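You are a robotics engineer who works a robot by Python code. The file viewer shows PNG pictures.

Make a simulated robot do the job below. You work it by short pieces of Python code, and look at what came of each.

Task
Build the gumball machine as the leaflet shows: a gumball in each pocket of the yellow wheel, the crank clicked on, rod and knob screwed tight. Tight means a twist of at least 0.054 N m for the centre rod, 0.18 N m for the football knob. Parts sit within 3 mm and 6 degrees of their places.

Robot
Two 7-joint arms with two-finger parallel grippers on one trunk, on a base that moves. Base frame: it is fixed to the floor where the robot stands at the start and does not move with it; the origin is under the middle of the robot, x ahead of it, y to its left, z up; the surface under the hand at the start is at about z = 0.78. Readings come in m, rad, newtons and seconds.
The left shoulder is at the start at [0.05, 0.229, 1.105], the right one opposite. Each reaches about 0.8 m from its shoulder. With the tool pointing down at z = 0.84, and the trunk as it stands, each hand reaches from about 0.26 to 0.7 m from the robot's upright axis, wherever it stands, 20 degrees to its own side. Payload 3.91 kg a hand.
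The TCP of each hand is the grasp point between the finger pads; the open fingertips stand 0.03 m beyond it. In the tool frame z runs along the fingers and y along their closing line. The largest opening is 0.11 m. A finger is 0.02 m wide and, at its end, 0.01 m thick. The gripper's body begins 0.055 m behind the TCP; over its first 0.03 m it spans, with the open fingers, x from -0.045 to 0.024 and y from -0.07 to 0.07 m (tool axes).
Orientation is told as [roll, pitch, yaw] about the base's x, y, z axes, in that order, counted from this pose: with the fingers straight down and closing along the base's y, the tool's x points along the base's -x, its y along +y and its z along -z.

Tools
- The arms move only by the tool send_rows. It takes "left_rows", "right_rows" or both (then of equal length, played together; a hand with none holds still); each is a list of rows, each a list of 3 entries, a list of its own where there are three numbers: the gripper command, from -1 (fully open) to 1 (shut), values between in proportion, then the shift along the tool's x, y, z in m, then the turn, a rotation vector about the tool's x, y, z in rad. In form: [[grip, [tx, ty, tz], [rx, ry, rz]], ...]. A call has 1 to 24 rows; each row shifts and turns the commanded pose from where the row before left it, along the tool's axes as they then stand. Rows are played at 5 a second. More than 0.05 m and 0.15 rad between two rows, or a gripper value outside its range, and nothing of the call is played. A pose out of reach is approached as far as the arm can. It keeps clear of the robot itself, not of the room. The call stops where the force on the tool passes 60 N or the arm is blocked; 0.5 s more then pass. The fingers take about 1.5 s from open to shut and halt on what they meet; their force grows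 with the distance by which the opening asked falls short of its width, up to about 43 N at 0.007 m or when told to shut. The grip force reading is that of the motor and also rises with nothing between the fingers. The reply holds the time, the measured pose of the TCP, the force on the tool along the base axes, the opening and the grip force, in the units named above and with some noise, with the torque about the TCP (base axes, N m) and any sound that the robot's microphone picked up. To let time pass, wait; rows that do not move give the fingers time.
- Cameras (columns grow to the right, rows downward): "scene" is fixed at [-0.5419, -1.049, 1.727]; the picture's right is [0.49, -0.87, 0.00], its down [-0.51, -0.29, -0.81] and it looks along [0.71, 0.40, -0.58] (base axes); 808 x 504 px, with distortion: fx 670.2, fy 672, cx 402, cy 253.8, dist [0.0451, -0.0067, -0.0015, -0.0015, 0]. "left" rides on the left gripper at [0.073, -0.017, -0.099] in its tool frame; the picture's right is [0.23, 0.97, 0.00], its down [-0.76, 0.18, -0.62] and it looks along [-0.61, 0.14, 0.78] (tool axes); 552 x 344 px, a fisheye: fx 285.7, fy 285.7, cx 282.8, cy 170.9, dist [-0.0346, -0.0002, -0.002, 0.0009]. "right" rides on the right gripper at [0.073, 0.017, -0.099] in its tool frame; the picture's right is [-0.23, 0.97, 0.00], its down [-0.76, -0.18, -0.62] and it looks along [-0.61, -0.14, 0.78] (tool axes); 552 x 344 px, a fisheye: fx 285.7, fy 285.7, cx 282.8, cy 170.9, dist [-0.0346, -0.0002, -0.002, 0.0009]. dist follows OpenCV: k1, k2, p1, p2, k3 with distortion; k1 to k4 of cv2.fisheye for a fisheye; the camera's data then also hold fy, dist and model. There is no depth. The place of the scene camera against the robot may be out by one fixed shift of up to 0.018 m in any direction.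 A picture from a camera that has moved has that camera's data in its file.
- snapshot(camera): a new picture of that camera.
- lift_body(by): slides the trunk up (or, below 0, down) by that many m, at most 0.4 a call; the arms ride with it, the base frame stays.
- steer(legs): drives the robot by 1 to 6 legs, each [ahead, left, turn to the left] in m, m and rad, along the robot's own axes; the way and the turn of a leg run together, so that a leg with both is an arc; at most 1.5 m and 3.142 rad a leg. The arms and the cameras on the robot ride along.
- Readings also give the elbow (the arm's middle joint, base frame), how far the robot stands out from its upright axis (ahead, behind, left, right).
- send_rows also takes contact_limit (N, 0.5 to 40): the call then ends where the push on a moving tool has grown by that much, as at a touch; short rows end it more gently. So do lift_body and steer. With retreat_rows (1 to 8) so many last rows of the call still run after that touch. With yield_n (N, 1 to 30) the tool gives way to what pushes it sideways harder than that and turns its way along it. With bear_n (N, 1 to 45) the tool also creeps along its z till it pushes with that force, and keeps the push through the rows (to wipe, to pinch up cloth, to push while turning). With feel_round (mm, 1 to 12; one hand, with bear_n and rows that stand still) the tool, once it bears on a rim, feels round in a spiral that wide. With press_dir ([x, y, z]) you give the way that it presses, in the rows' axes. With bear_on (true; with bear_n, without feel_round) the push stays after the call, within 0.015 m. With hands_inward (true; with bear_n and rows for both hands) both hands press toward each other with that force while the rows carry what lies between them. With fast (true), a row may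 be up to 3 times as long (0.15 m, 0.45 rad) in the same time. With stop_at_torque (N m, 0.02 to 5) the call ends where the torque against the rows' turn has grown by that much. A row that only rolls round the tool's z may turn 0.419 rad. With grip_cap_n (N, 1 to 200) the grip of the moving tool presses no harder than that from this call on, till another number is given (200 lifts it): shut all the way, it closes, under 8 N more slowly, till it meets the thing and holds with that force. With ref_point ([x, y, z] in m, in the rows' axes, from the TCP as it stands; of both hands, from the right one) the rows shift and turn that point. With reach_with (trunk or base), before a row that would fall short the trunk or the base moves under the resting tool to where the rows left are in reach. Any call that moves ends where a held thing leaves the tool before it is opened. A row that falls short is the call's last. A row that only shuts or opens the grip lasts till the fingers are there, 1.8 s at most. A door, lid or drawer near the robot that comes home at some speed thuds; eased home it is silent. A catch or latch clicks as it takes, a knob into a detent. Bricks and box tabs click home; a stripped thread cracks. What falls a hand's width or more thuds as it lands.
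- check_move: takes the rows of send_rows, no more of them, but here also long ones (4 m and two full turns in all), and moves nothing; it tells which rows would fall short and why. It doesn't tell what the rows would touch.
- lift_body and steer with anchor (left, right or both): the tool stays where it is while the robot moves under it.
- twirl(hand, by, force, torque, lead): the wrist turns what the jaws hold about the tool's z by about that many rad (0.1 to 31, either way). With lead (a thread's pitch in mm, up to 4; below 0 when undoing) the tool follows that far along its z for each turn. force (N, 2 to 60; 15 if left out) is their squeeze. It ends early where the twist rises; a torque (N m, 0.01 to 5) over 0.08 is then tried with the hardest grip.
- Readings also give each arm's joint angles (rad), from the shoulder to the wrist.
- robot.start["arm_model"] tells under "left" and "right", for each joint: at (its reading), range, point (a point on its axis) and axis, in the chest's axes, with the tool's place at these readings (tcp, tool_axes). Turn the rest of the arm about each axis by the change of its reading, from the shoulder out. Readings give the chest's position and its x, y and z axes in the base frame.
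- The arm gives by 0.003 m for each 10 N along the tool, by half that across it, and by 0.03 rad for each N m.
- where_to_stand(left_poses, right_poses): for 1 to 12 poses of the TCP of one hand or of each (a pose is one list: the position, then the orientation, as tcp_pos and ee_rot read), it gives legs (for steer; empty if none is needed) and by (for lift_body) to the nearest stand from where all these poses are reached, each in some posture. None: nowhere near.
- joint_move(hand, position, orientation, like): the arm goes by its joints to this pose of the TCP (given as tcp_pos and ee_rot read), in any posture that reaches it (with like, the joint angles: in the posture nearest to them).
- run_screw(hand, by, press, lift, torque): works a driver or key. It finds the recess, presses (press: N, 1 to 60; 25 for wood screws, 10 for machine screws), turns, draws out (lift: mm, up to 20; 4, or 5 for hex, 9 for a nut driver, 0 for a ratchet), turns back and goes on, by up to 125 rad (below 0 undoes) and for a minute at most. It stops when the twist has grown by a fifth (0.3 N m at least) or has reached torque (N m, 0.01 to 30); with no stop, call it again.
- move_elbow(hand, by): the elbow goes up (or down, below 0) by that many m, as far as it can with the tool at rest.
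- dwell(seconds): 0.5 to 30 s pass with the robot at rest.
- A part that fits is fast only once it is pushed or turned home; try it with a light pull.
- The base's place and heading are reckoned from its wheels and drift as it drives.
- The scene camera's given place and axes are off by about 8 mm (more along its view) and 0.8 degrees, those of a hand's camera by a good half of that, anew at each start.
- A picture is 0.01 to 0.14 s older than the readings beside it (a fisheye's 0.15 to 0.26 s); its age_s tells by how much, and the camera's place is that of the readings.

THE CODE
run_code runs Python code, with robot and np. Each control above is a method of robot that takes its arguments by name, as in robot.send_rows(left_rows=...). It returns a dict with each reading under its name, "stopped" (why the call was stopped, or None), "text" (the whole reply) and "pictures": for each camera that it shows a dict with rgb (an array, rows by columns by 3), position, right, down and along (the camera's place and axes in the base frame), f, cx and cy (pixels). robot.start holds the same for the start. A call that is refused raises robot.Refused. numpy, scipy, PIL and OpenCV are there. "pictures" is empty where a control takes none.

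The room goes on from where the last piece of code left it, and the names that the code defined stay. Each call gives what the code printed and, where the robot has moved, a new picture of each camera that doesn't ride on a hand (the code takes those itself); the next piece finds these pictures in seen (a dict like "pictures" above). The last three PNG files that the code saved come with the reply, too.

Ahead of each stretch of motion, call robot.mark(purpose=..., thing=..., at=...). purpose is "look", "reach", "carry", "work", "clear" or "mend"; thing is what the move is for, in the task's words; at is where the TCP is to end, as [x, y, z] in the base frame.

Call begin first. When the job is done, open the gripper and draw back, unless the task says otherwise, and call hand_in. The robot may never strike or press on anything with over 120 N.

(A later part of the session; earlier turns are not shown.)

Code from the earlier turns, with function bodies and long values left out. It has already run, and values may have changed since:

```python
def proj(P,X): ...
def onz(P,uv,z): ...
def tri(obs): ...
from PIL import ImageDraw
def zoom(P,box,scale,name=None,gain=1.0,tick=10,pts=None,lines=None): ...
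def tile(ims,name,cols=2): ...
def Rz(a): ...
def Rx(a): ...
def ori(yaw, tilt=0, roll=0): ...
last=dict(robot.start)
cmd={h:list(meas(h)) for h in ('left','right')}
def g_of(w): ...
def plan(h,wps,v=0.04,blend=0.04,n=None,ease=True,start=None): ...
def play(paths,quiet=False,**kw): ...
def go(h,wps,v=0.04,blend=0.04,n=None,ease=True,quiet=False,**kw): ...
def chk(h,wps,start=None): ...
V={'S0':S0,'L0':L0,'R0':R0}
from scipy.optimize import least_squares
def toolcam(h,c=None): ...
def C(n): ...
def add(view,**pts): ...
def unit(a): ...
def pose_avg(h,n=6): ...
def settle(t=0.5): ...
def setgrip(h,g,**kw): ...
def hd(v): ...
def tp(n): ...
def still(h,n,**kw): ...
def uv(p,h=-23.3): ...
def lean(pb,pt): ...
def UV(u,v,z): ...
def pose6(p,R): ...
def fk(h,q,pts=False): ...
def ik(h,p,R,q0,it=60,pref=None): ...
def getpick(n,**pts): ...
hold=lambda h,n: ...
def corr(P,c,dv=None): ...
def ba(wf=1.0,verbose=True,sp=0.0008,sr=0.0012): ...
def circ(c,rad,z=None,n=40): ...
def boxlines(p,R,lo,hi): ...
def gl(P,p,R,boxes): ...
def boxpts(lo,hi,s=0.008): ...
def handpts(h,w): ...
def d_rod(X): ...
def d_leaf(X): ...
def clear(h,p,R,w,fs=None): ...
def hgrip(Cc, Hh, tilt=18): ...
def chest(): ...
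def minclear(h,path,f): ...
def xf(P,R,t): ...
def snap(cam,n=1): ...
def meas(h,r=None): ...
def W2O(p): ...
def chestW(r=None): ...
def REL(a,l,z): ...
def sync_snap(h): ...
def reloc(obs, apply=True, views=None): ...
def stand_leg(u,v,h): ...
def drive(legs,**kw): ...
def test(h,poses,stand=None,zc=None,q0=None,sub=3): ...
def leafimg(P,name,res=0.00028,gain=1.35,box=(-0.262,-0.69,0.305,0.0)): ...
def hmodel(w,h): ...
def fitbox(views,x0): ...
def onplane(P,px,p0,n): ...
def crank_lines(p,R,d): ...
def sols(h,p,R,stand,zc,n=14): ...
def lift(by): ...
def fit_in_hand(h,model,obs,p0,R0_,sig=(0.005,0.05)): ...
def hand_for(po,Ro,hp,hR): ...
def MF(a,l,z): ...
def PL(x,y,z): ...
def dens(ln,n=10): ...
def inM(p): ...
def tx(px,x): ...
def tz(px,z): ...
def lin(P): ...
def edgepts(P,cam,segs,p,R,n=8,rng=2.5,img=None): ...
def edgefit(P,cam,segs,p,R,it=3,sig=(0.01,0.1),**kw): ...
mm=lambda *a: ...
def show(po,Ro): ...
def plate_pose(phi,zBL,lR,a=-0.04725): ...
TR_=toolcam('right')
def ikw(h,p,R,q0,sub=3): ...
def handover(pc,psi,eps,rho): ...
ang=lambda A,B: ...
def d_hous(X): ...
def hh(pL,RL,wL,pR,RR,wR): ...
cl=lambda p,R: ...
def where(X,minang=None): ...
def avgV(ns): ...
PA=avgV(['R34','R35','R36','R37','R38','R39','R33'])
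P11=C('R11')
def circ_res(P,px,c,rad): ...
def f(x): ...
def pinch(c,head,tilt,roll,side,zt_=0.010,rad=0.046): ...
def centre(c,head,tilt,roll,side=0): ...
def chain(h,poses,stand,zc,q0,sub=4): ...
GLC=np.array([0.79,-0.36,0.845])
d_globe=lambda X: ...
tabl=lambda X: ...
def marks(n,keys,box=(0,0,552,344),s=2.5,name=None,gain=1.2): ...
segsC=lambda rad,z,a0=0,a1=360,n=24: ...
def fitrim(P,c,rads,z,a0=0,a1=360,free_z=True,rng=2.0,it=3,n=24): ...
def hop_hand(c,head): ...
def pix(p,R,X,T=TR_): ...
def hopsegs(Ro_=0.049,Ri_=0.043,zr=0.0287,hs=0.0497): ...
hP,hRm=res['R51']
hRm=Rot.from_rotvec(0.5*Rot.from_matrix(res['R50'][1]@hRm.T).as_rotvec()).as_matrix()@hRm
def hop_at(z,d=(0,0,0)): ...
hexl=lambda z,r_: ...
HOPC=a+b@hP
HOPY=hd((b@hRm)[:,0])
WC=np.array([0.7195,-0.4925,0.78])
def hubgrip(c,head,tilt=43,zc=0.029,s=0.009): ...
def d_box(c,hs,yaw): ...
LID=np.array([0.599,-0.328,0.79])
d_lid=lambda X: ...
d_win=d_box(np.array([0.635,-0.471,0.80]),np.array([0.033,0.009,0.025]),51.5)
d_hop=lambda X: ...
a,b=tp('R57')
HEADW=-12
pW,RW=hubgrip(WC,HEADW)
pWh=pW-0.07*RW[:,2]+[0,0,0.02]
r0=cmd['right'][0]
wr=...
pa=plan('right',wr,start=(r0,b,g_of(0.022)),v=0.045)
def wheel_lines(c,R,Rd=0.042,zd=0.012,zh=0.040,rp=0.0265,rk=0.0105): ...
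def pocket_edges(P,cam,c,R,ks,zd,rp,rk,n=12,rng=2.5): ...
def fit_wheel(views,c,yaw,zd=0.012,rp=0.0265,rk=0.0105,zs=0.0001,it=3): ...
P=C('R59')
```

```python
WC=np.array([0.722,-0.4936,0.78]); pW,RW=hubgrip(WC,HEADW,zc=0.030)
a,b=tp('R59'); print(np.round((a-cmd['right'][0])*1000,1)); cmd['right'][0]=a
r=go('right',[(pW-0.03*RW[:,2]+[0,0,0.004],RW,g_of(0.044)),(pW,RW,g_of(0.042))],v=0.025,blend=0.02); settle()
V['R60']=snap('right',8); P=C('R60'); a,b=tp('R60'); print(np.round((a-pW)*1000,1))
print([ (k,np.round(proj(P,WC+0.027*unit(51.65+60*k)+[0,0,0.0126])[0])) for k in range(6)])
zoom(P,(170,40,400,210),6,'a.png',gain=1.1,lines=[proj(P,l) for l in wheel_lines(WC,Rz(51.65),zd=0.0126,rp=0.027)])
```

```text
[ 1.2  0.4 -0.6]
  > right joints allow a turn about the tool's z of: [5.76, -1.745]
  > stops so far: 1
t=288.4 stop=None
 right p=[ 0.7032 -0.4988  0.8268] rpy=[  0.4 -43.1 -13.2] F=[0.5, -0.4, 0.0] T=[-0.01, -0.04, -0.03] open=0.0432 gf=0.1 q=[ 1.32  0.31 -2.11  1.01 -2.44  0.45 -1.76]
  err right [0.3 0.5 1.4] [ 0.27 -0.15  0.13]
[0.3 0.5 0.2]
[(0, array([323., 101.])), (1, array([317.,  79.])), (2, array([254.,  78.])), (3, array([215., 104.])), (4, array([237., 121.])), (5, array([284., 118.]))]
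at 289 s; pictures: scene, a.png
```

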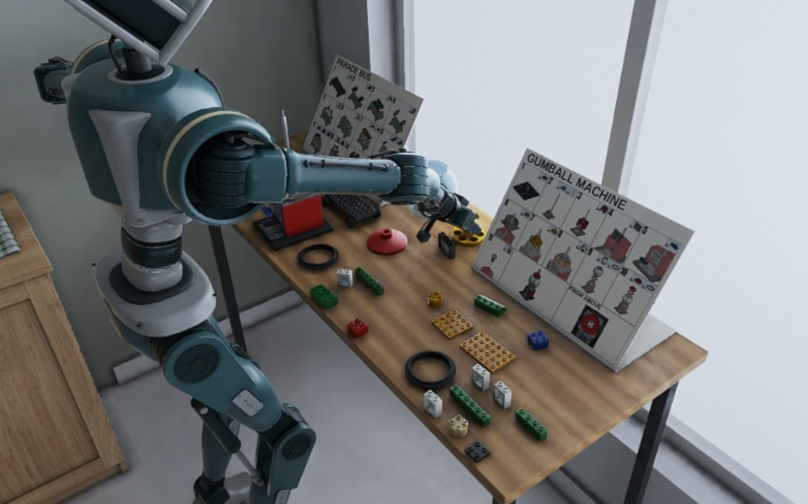

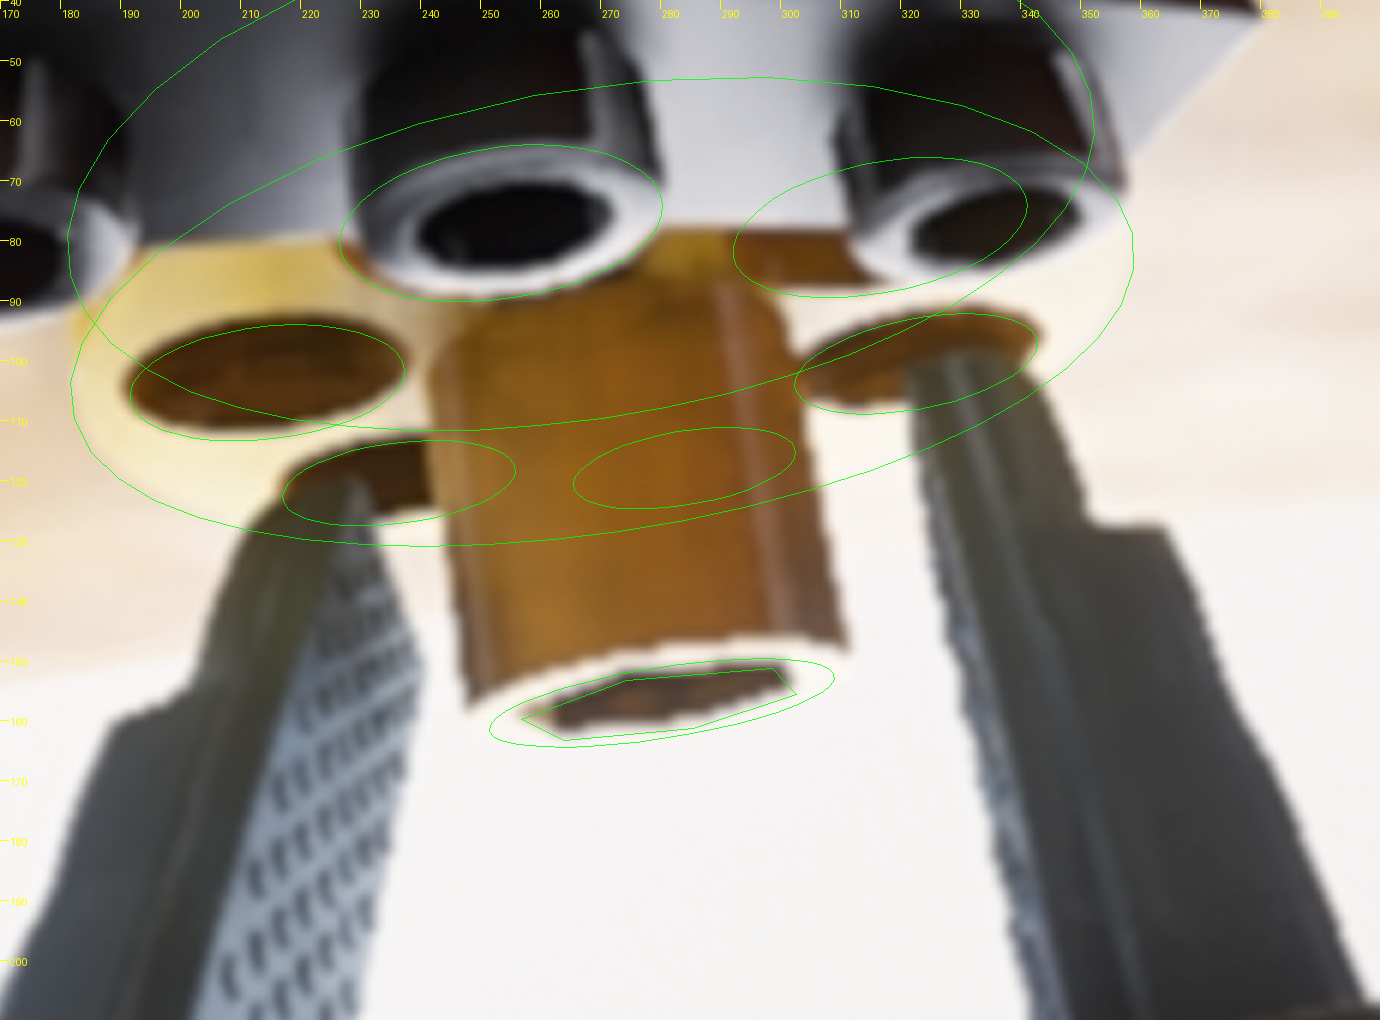

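```python
r=setgrip('right',1); settle(); V['R61']=snap('right',8); a,b=tp('R61')
x=fit_wheel({'R59':[0,1,2,3],'R60':[3]},WC,51.65,zd=0.012,zs=0.003)
wP=b.T@(np.r_[x[:2],0.78]-a); wR=b.T@Rz(np.degrees(x[2])); print(np.round(wP*1000,1))
WY=HOPY-60   # 91.4
RODW=MF(0.0003,0.0006,0)
def wh_at(z,d=(0,0,0),dy=0): return hand_for(RODW+[0,0,z]+np.array(d),Rz(WY+dy),wP,wR)
cmd['right'][0]=a
wr=[(a+[0,0,0.07],cmd['right'][1],1),hand_for(np.array([0.62,-0.36,1.0]),Rz(68),wP,wR)+(1,),wh_at(1.118,-0.10*unit(80),-3)+(1,),wh_at(1.118,-0.02*unit(80))+(1,),wh_at(1.108)+(1,)]
pa=plan('right',wr,v=0.042,blend=0.04); print(len(pa))
for nm,f_ in (('rod',d_rod),('leaf',d_leaf),('globe',d_globe),('lid',d_lid),('win',d_win)): print(nm,minclear('right',pa,f_).astype(int))
print([(round(1000*np.linalg.norm((p+R@wP-RODW)[:2])),round(1000*((p+R@wP)[2]-1.099))) for p,R,g in pa])
print([round(1000*(d_globe((p+R@wP)[None])[0]-0.042)) for p,R,g in pa])
chk('right',wr+[wh_at(0.89)])
zoom(V['R61'],(170,40,400,210),5,'a.png',gain=1.1,lines=[proj(TR_,l) for l in wheel_lines(wP,wR,zd=x[3],rp=x[4])])
```

```text
> right joints allow a turn about the tool's z of: [5.76, -1.745]
  > stops so far: 1
t=289.7 stop=None
 right p=[ 0.703  -0.4986  0.827 ] rpy=[  0.3 -43.1 -13.3] F=[0.2, 0.3, 0.2] T=[0.05, 0.02, 0.0] open=0.0267 gf=43.1 q=[ 1.32  0.31 -2.11  1.01 -2.44  0.45 -1.76]
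  err right [0.1 0.7 1.6] [ 0.23 -0.14 -0.02]
c [ 0.7252 -0.4947] yaw 51.52 zd,rp,rk [10.3 27.7 10.8] res 0.19
[18.5 -1.1 45.2]
16
rod [328 325 308 285 264 244 222 195 169 150 137 107  78  47  30  22]
leaf [ 31  46  78 115 151 186 222 245 262 281 304 331 352 362 366 366]
globe [ 52  62  64  74  94 122 154 183 213 245 279 315 344 362 372 374]
lid [ 49  59  92  95 123 151 179 204 226 249 271 293 308 310 306 300]
win [ 39  70  80  98 124 155 190 226 263 301 340 380 416 443 459 461]
[(441, -298), (436, -257), (413, -223), (383, -196), (352, -168), (323, -140), (293, -112), (260, -87), (225, -64), (190, -42), (156, -20), (122, 2), (84, 17), (42, 19), (13, 15), (0, 9)]
[39, 31, 26, 29, 45, 68, 98, 128, 159, 192, 228, 265, 295, 314, 325, 328]
every row is in reach
at 290 s; pictures: scene, a.png
```

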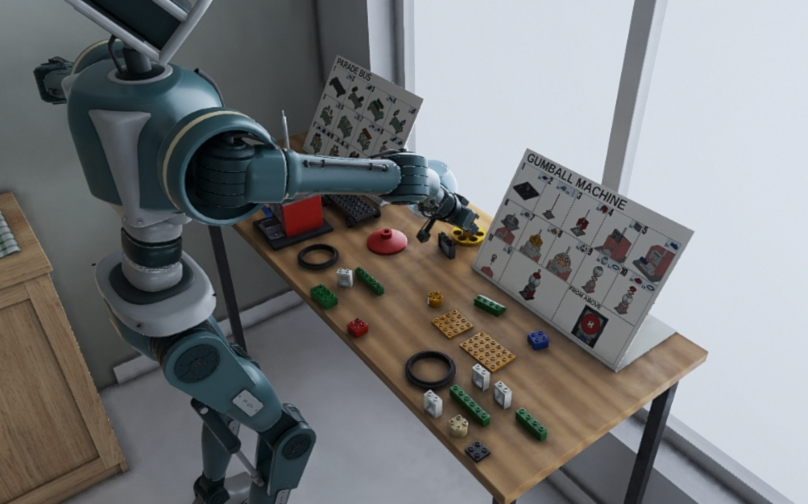

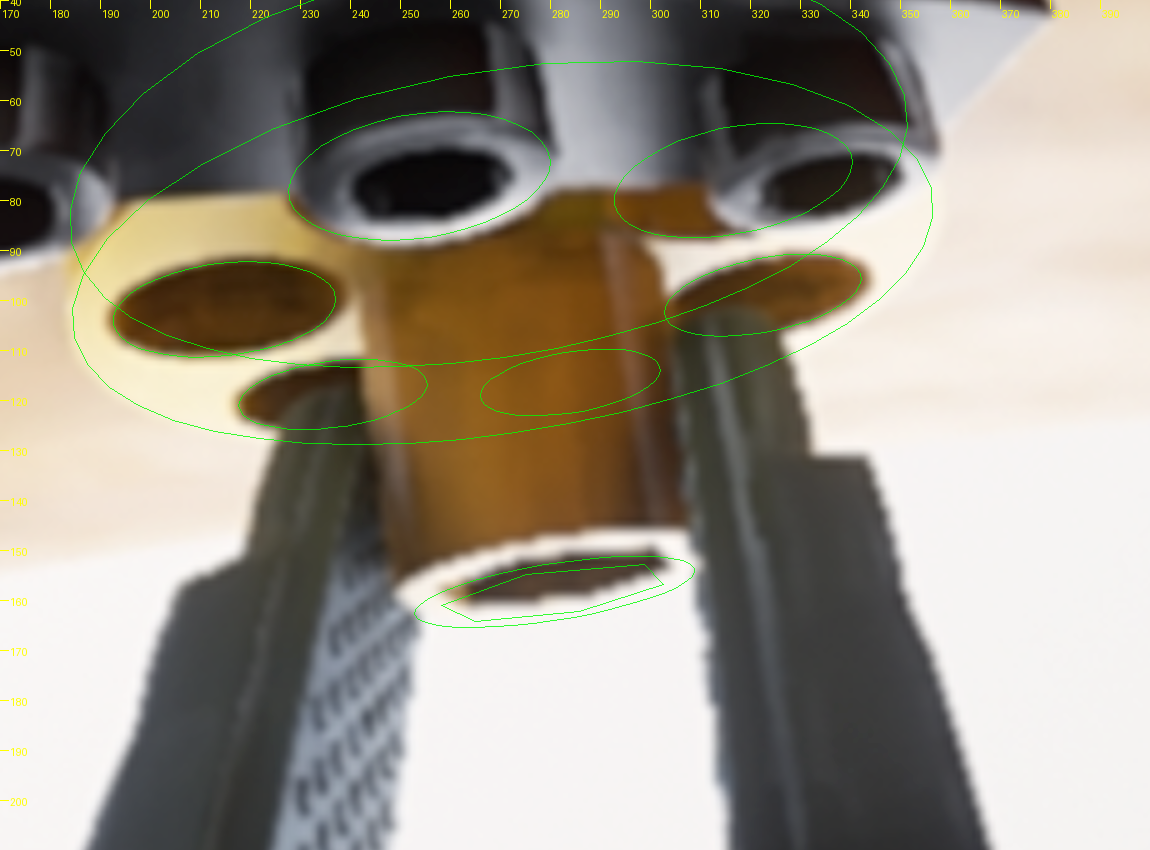

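```python
wP=b.T@(np.array([0.7228,-0.4934,0.7793])-a); print(np.round(wP*1000,1)); wP[1]=-0.0003
wr=[(a+[0,0,0.075],cmd['right'][1],1),hand_for(np.array([0.60,-0.38,1.0]),Rz(68),wP,wR)+(1,),wh_at(1.12,-0.10*unit(80),-3)+(1,),wh_at(1.12,-0.02*unit(80))+(1,),wh_at(1.11)+(1,)]
pa=plan('right',wr,v=0.04,blend=0.04); print(len(pa),[round(1000*(d_globe((p+R@wP)[None])[0]-0.042)) for p,R,g in pa][:6])
robot.mark(purpose='carry',thing='yellow wheel',at=W2O(wh_at(0.8905)[0]))
r=play({'right':pa}); settle()
V['R62']=snap('right',8); P=C('R62'); a,b=tp('R62'); print('wheel vs rod',np.round((a+b@wP-RODW)*1000,1),hd((b@wR)[:,0]),last['right_mean force'])
zoom(P,(160,0,400,190),6,'a.png',gain=1.2,lines=[proj(TR_,l) for l in wheel_lines(wP,wR,zd=0.012,rp=0.0272,rk=0.0106,Rd=0.0425)]+[proj(P,dens([RODW+[0,0,1.099],RODW+[0,0,0.9]]))])
```

```text
[20.9 -0.4 43.9]
17 [39, 32, 31, 37, 53, 76]
  > right joints allow a turn about the tool's z of: [5.585, -1.222]
  > stops so far: 1
t=294.1 stop=None
 right p=[ 0.5427 -0.1023  1.1579] rpy=[  0.  -43.2  27.2] F=[0.5, -0.7, -1.1] T=[0.01, -0.01, -0.01] open=0.0267 gf=42.4 q=[ 2.13  0.02 -1.76  1.93 -1.85  0.88 -1.84]
  err right [-2.7 -2.2  1.5] [-0.19 -0.15  0.16]
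wheel vs rod [  -3.    -0.2 1111.6] 91.61871890976018 [0.3, -0.07, -0.51]
at 295 s; pictures: scene, a.png
```

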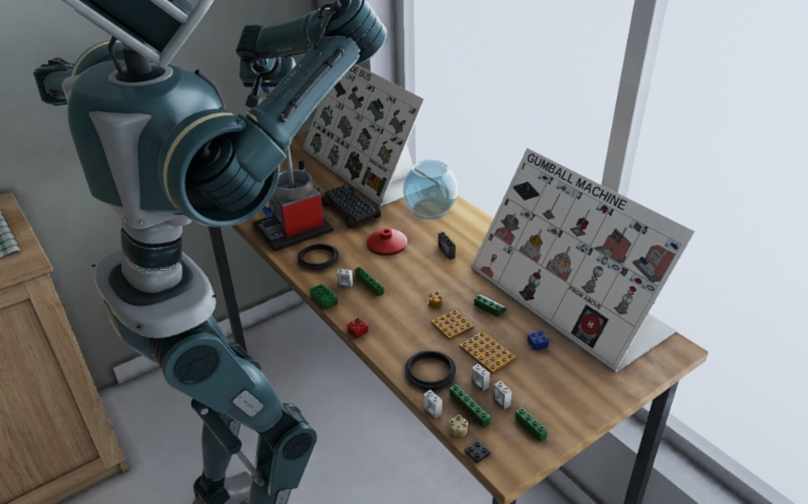

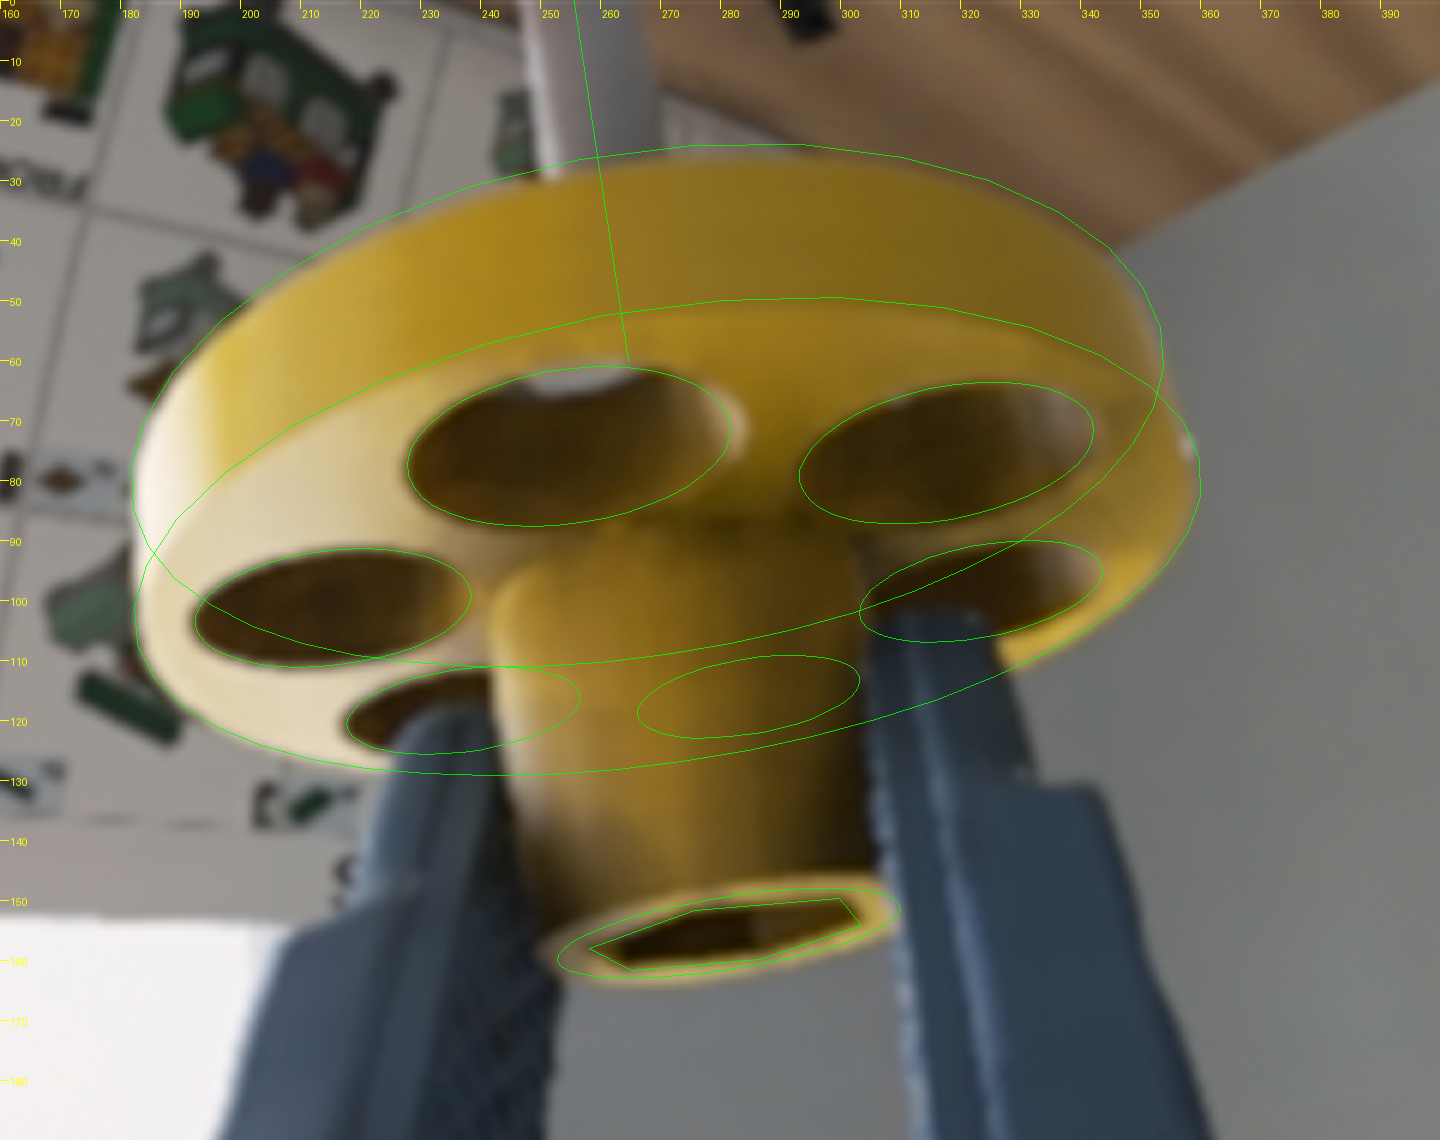

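```python
dw=np.array([0.0026,0.0006,0])
r=play({'right':[wh_at(z,dw)+(1,) for z in (1.106,1.101,1.096,1.091,1.086,1.081,1.076)]},contact_limit=3,quiet=True)
if not r['stopped']: r=go('right',[wh_at(0.924,dw)+(1,)],v=0.02)
settle()
V['R63']=snap('right',8); P=C('R63'); a,b=tp('R63'); print('wheel vs rod',np.round((a+b@wP-RODW)*1000,1),hd((b@wR)[:,0]),np.degrees((b@wR)[:2,2]),last['right_mean force'])
zoom(P,(140,0,420,190),5,'a.png',gain=1.2,lines=[proj(TR_,l) for l in wheel_lines(wP,wR,zd=0.012,rp=0.0272,rk=0.0106,Rd=0.0425)[:2]]+[proj(P,circ(RODW+[0,0,0.9167],r_)) for r_ in (0.043,0.049)])
```

```text
> right joints allow a turn about the tool's z of: [5.585, -1.222]
  > stops so far: 1
t=298.8 stop=None
 right p=[ 0.5456 -0.1013  0.9709] rpy=[  0.1 -43.2  27.2] F=[-0.3, -0.7, -0.5] T=[-0.01, -0.01, 0.0] open=0.0267 gf=43.2 q=[ 1.72 -0.11 -2.07  1.87 -2.49  0.87 -1.5 ]
  err right [-2.4 -1.8  0.5] [-0.15 -0.13  0.14]
wheel vs rod [  0.1  -0.3 922.4] 91.57996260584106 [-0.0462  0.1376] [-0.06, 0.28, -0.6]
at 299 s; pictures: scene, a.png
```

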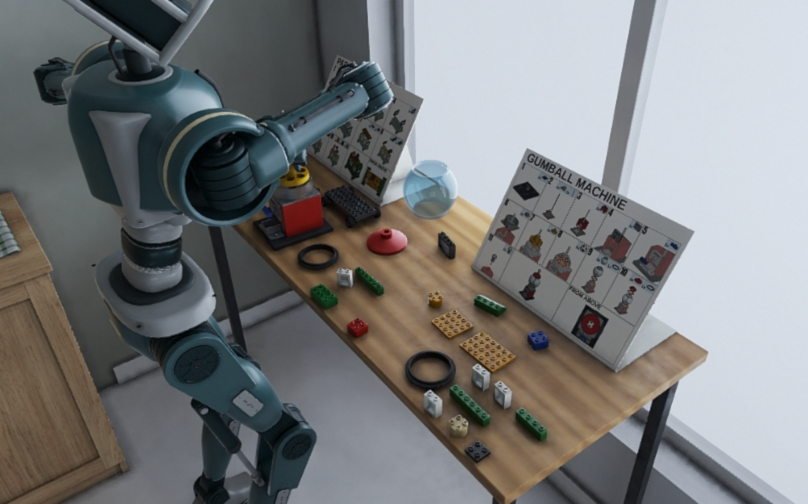

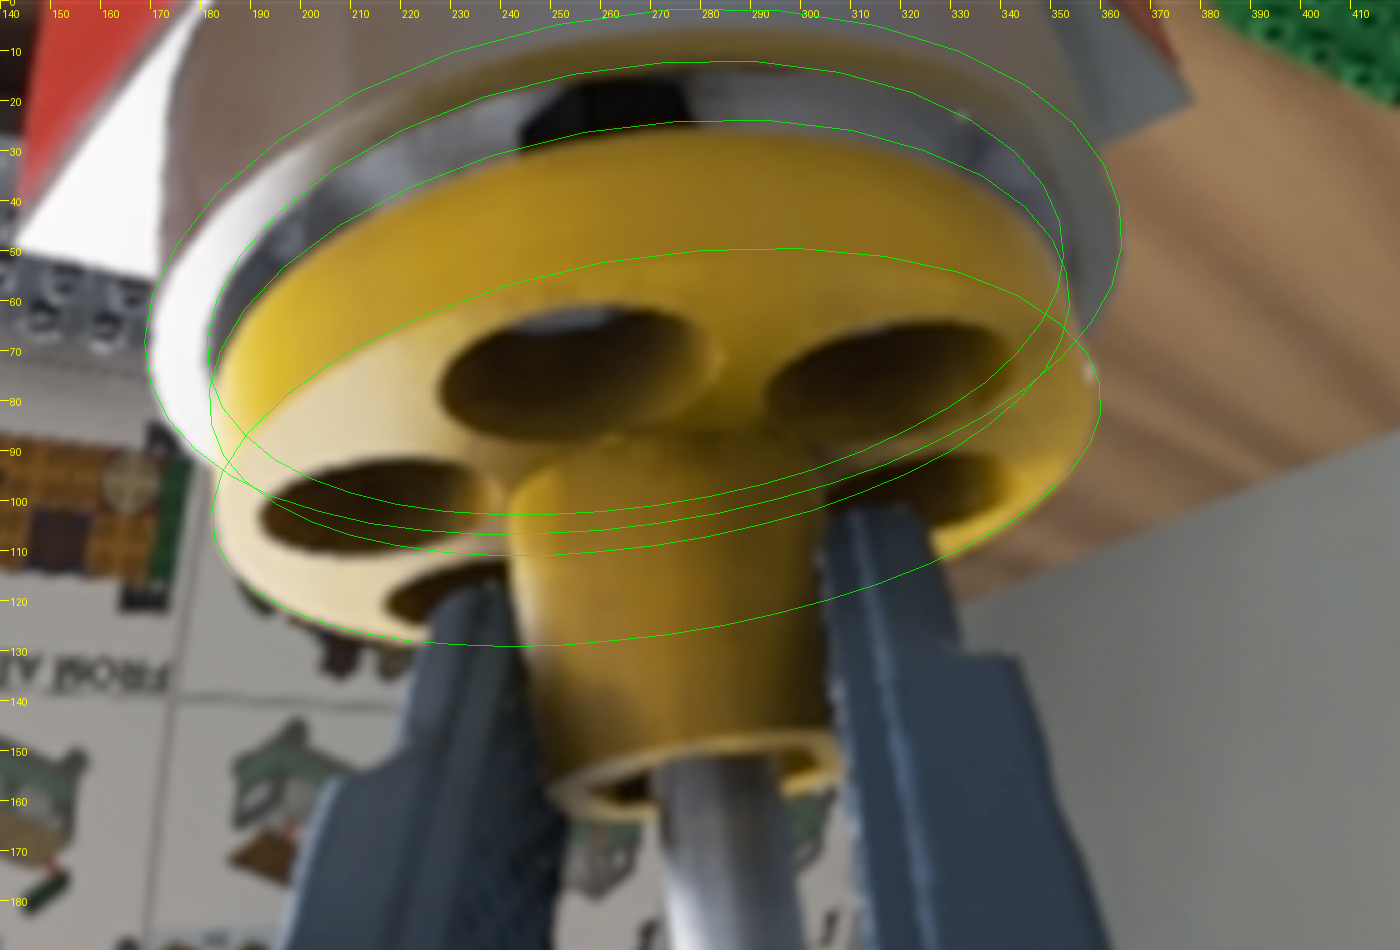

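```python
dw=dw+0.0005*unit(27)+0.0005*unit(117)
r=play({'right':[wh_at(z,dw)+(1,) for z in (0.921,0.917,0.913,0.909,0.905,0.901,0.897,0.894,0.891,0.888,0.886)]},contact_limit=3); settle()
V['R64']=snap('right',8); P=C('R64'); a,b=tp('R64'); print('wheel vs rod',np.round((a+b@wP-RODW)*1000,1),hd((b@wR)[:,0]),last['right_mean force'])
zoom(P,(140,0,420,190),5,'a.png',gain=1.2,lines=[proj(P,circ(RODW+[0,0,0.9167],r_)) for r_ in (0.043,0.049)])
```

```text
> right joints allow a turn about the tool's z of: [5.411, -1.222]
  > stops so far: 1
  > stopped in row 9 (right hand): the force on the tool changed by as much as was asked; the commanded pose now lies on the row's line, as far along as the tool got
t=301.6 stop=stopped in row 9 (right hand): the force on the tool changed by as much as was asked; the commanded pose now lies on the row's line, as far along as the tool got
 right p=[ 0.5471 -0.1005  0.9442] rpy=[  0.1 -43.2  27.2] F=[0.5, -0.1, 0.5] T=[0.0, 0.02, 0.01] open=0.0266 gf=43.6 q=[ 1.65 -0.12 -2.1   1.83 -2.56  0.86 -1.48]
  err right [0. 0. 0.] [0. 0. 0.]
wheel vs rod [  1.5   0.2 897.6] 91.60863560183037 [-0.41, -0.33, 0.65]
at 302 s; pictures: scene, a.png
```

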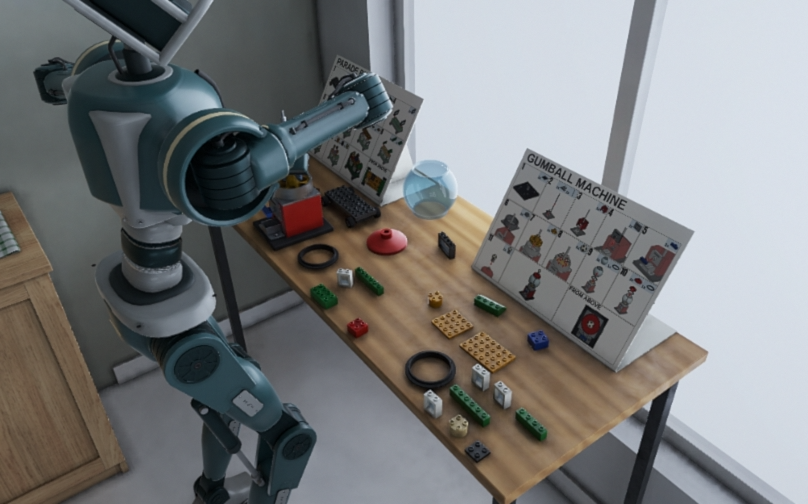

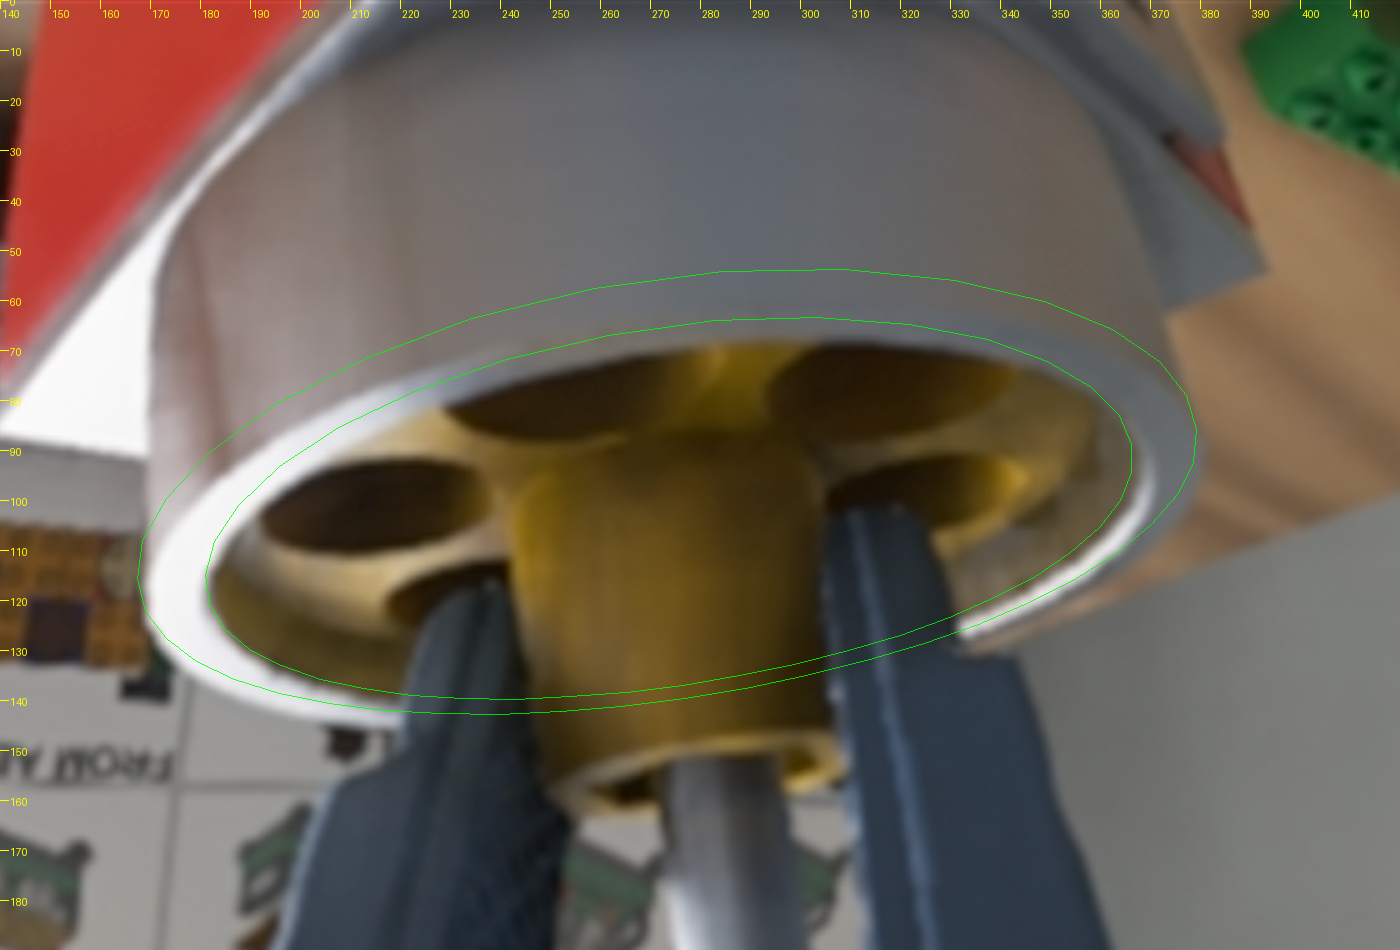

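```python
cmd['right']=list(wh_at(0.8965,dw))
dw=dw+0.0015*unit(117)
r=play({'right':[wh_at(z,dw)+(1,) for z in (0.897,0.8955,0.893,0.890,0.8875,0.885)]},contact_limit=3.5); settle()
V['R65']=snap('right',8); P=C('R65'); a,b=tp('R65'); print('wheel vs rod',np.round((a+b@wP-RODW)*1000,1),hd((b@wR)[:,0]),last['right_mean force'])
zoom(P,(140,0,420,190),5,'a.png',gain=1.2,lines=[proj(P,circ(RODW+[0,0,0.9167],r_)) for r_ in (0.043,0.049)])
```

```text
> right joints allow a turn about the tool's z of: [5.411, -1.222]
  > stops so far: 1
  > stopped in row 4 (right hand): the force on the tool changed by as much as was asked; the commanded pose now lies on the row's line, as far along as the tool got
t=303.5 stop=stopped in row 4 (right hand): the force on the tool changed by as much as was asked; the commanded pose now lies on the row's line, as far along as the tool got
 right p=[ 0.5463 -0.0993  0.943 ] rpy=[  0.1 -43.2  27.2] F=[-0.3, -0.3, 1.2] T=[0.02, 0.02, 0.0] open=0.0266 gf=43.2 q=[ 1.65 -0.13 -2.1   1.83 -2.56  0.86 -1.48]
  err right [0. 0. 0.] [0. 0. 0.]
wheel vs rod [  1.3   2.3 898.2] 91.7219052339725 [0.18, -0.25, 0.18]
at 304 s; pictures: scene, a.png
```

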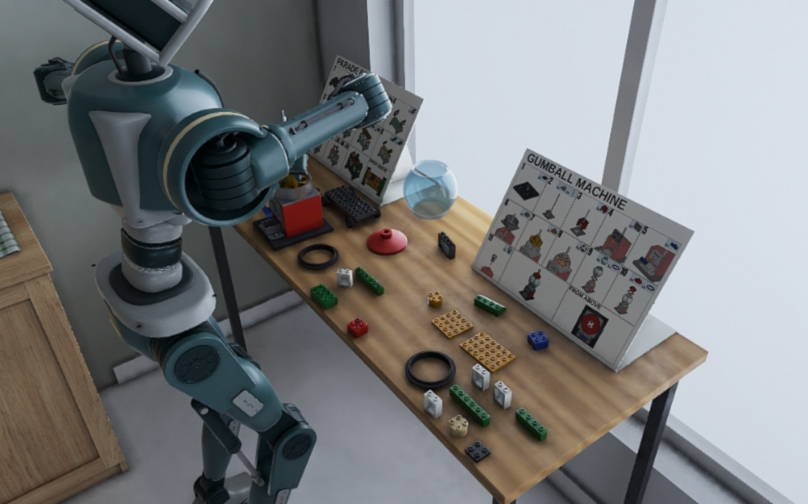

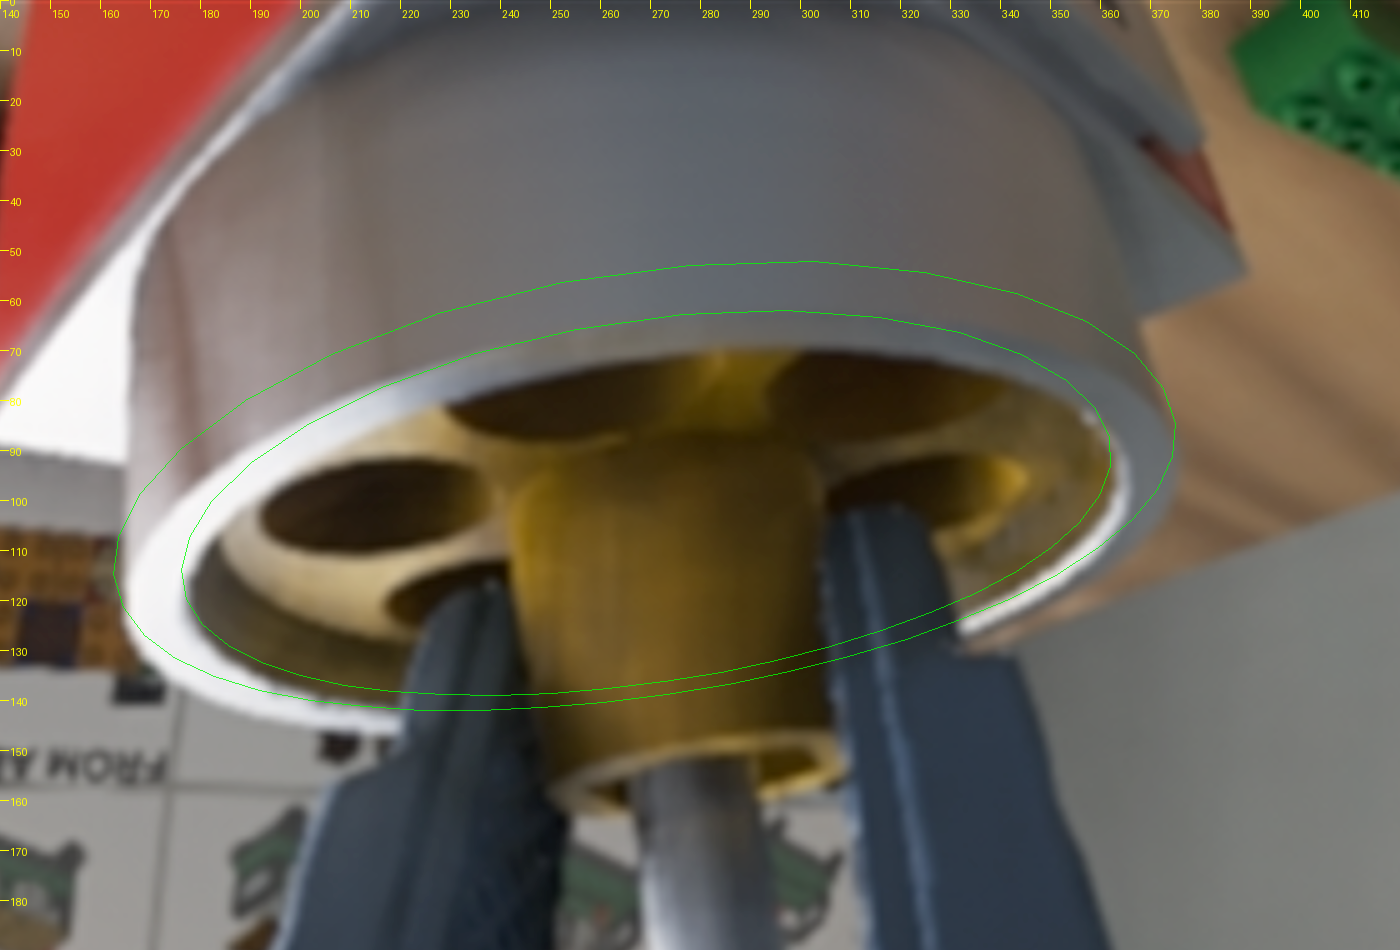

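```python
robot.mark(purpose='work',thing='yellow wheel',at=W2O(wh_at(0.8905)[0]))
a,b=tp('R65'); pd=[float(x) for x in b.T@[0,0,-1]]
r=still('right',4,bear_n=6,feel_round=2.5,press_dir=pd); settle()
V['R66']=snap('right',8); P=C('R66'); a,b=tp('R66'); print('wheel vs rod',np.round((a+b@wP-RODW)*1000,1),hd((b@wR)[:,0]),np.degrees((b@wR)[:2,2]),last['right_mean force'])
zoom(P,(140,0,420,190),5,'a.png',gain=1.2)
```

```text
> right joints allow a turn about the tool's z of: [5.411, -2.094]
  > the right tool went since the first touch: [-0.0017, -0.0019, -0.009]
  > stops so far: 1
  > stopped in row 4 (right hand): it sank and bears again, or is held from two sides; the commanded pose is now the measured one
t=308.6 stop=stopped in row 4 (right hand): it sank and bears again, or is held from two sides; the commanded pose is now the measured one
 right p=[ 0.5436 -0.101   0.9344] rpy=[  0.1 -43.4  27.3] F=[0.7, 0.0, 1.0] T=[0.01, -0.04, -0.01] open=0.0266 gf=42.9 q=[ 1.62 -0.12 -2.12  1.83 -2.6   0.87 -1.47]
wheel vs rod [ -2.2  -1.  889.4] 91.85453020156935 [-0.3345  0.1452] [-0.13, 0.06, 0.01]
at 309 s; pictures: scene, a.png
```

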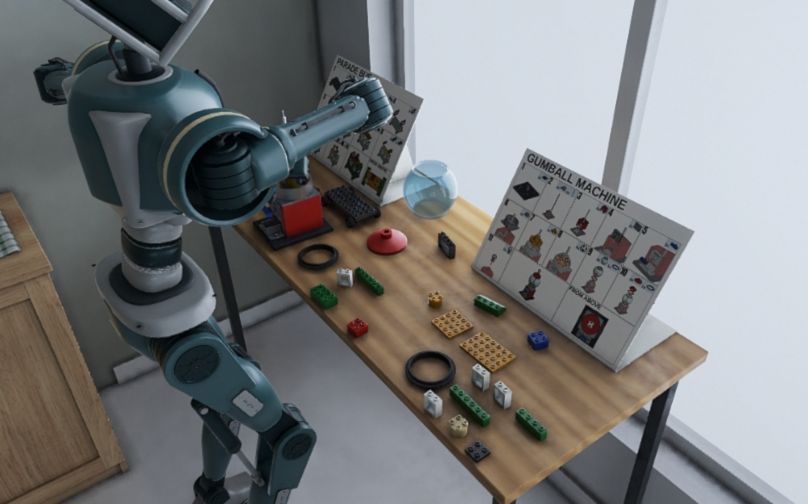

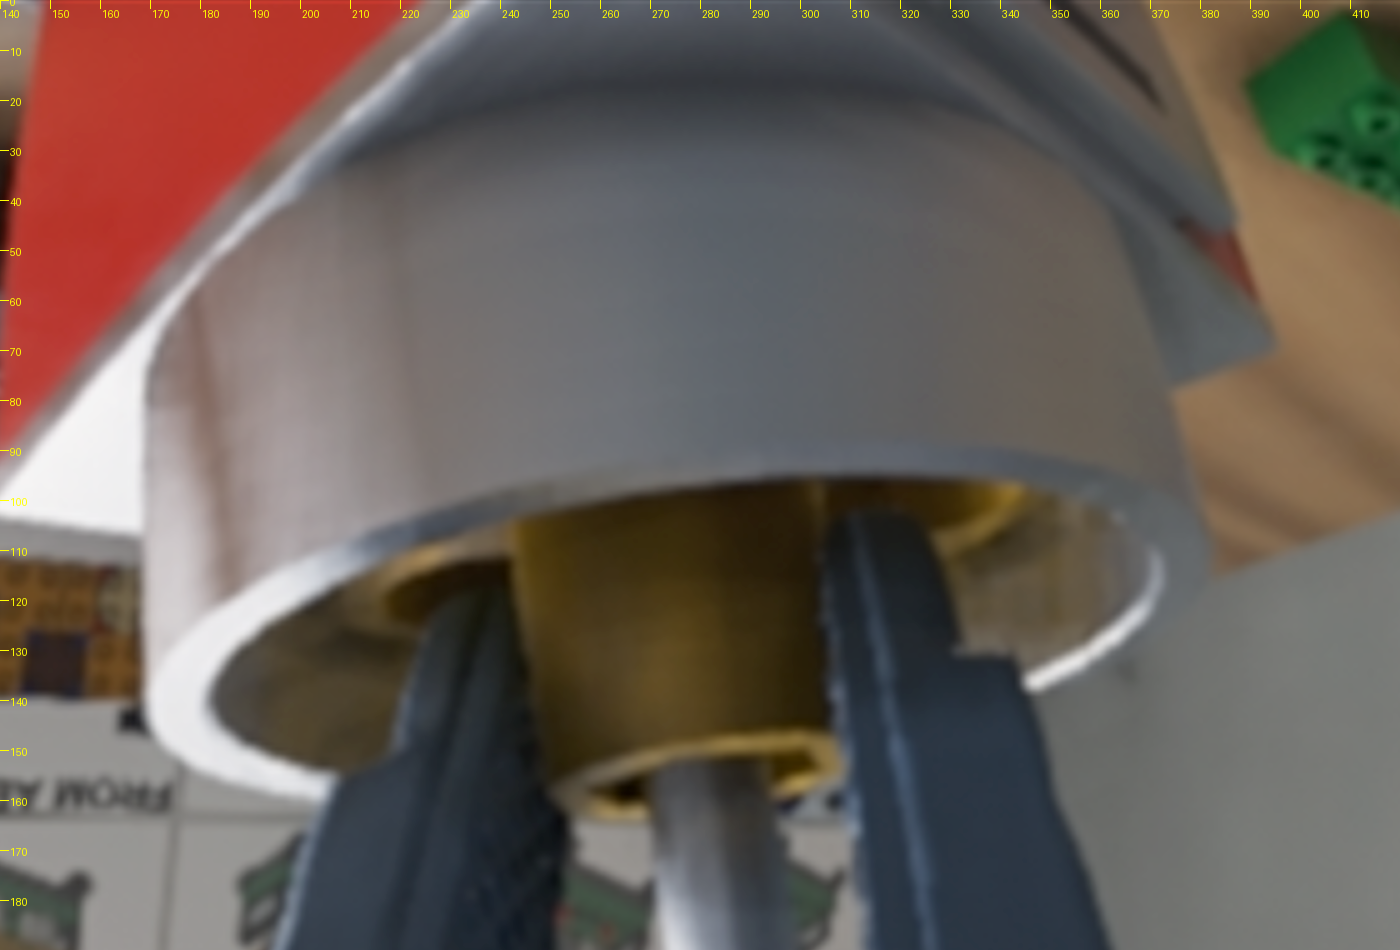

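```python
a,b=tp('R66'); WHC=a+b@(wP+wR@np.zeros(3)); 
RA=np.array([0.465,-0.22,0.785]); RBc=np.array([0.26,-0.635,0.785])
def crop(n,X,half,px=420,gain=1.6):
    P=C(n); q=proj(P,X)[0]; d=np.linalg.norm(P['position']-X)/P['f']; s_=half/d
    I=zoom(P,(q[0]-s_,q[1]-s_,q[0]+s_,q[1]+s_),px/s_,gain=gain); ImageDraw.Draw(I).text((40,30),n,fill=(0,255,0)); return I
print(where(RA)[:16]); print(where(RBc)[:12])
tile([crop(n,RA,0.065,gain=2.0) for n in ('L44','L39','R40','R34')],'a.png')
tile([crop(n,RBc,0.065,gain=2.0) for d,n,q in where(RBc)[:4]],'b.png')
print(where(GLC)[:16])
```

```text
[(np.float64(0.8), 'R5', array([197., 130.])), (np.float64(0.85), 'R7', array([ 92., 185.])), (np.float64(0.85), 'R8', array([ 92., 186.])), (np.float64(0.86), 'L41', array([ 77., 313.])), (np.float64(0.86), 'L42', array([ 76., 314.])), (np.float64(0.86), 'L43', array([ 77., 314.])), (np.float64(0.88), 'R6', array([ 98., 177.])), (np.float64(0.88), 'L40', array([ 89., 274.])), (np.float64(0.98), 'L39', array([404., 230.])), (np.float64(0.98), 'L45', array([428., 200.])), (np.float64(0.98), 'L46', array([430., 204.])), (np.float64(0.98), 'L47', array([431., 204.])), (np.float64(1.02), 'L44', array([428., 192.])), (np.float64(1.03), 'L37', array([414., 239.])), (np.float64(1.05), 'L35', array([410., 248.])), (np.float64(1.05), 'L36', array([411., 247.]))]
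[(np.float64(0.8), 'R4', array([256., 260.])), (np.float64(1.02), 'R3', array([237., 286.])), (np.float64(1.15), 'R2', array([244., 247.])), (np.float64(1.45), 'R1', array([143., 176.])), (np.float64(1.56), 'R49', array([274., 224.])), (np.float64(1.56), 'R50', array([275., 224.])), (np.float64(1.78), 'R48', array([280., 181.])), (np.float64(1.95), 'S0', array([433., 374.])), (np.float64(1.95), 'S1', array([433., 374.])), (np.float64(1.95), 'S2', array([433., 374.])), (np.float64(1.95), 'S3', array([433., 374.])), (np.float64(1.95), 'S5', array([433., 374.]))]
[(np.float64(0.73), 'R60', array([509., 168.])), (np.float64(0.73), 'R61', array([509., 168.])), (np.float64(0.9), 'R59', array([456.,  97.])), (np.float64(1.32), 'R57', array([ 15., 155.])), (np.float64(1.35), 'R56', array([ 20., 142.])), (np.float64(1.53), 'R64', array([ 31., 151.])), (np.float64(1.53), 'R66', array([ 32., 157.])), (np.float64(1.54), 'R65', array([ 30., 151.])), (np.float64(1.56), 'R63', array([ 34., 135.])), (np.float64(1.67), 'R11', array([339., 176.])), (np.float64(1.67), 'L15', array([157.,  66.])), (np.float64(1.69), 'R54', array([61., 36.])), (np.float64(1.69), 'R55', array([61., 36.])), (np.float64(1.7), 'R53', array([62., 35.])), (np.float64(1.75), 'L41', array([46., 83.])), (np.float64(1.75), 'L42', array([45., 84.]))]
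at 309 s; pictures: a.png, b.png
```

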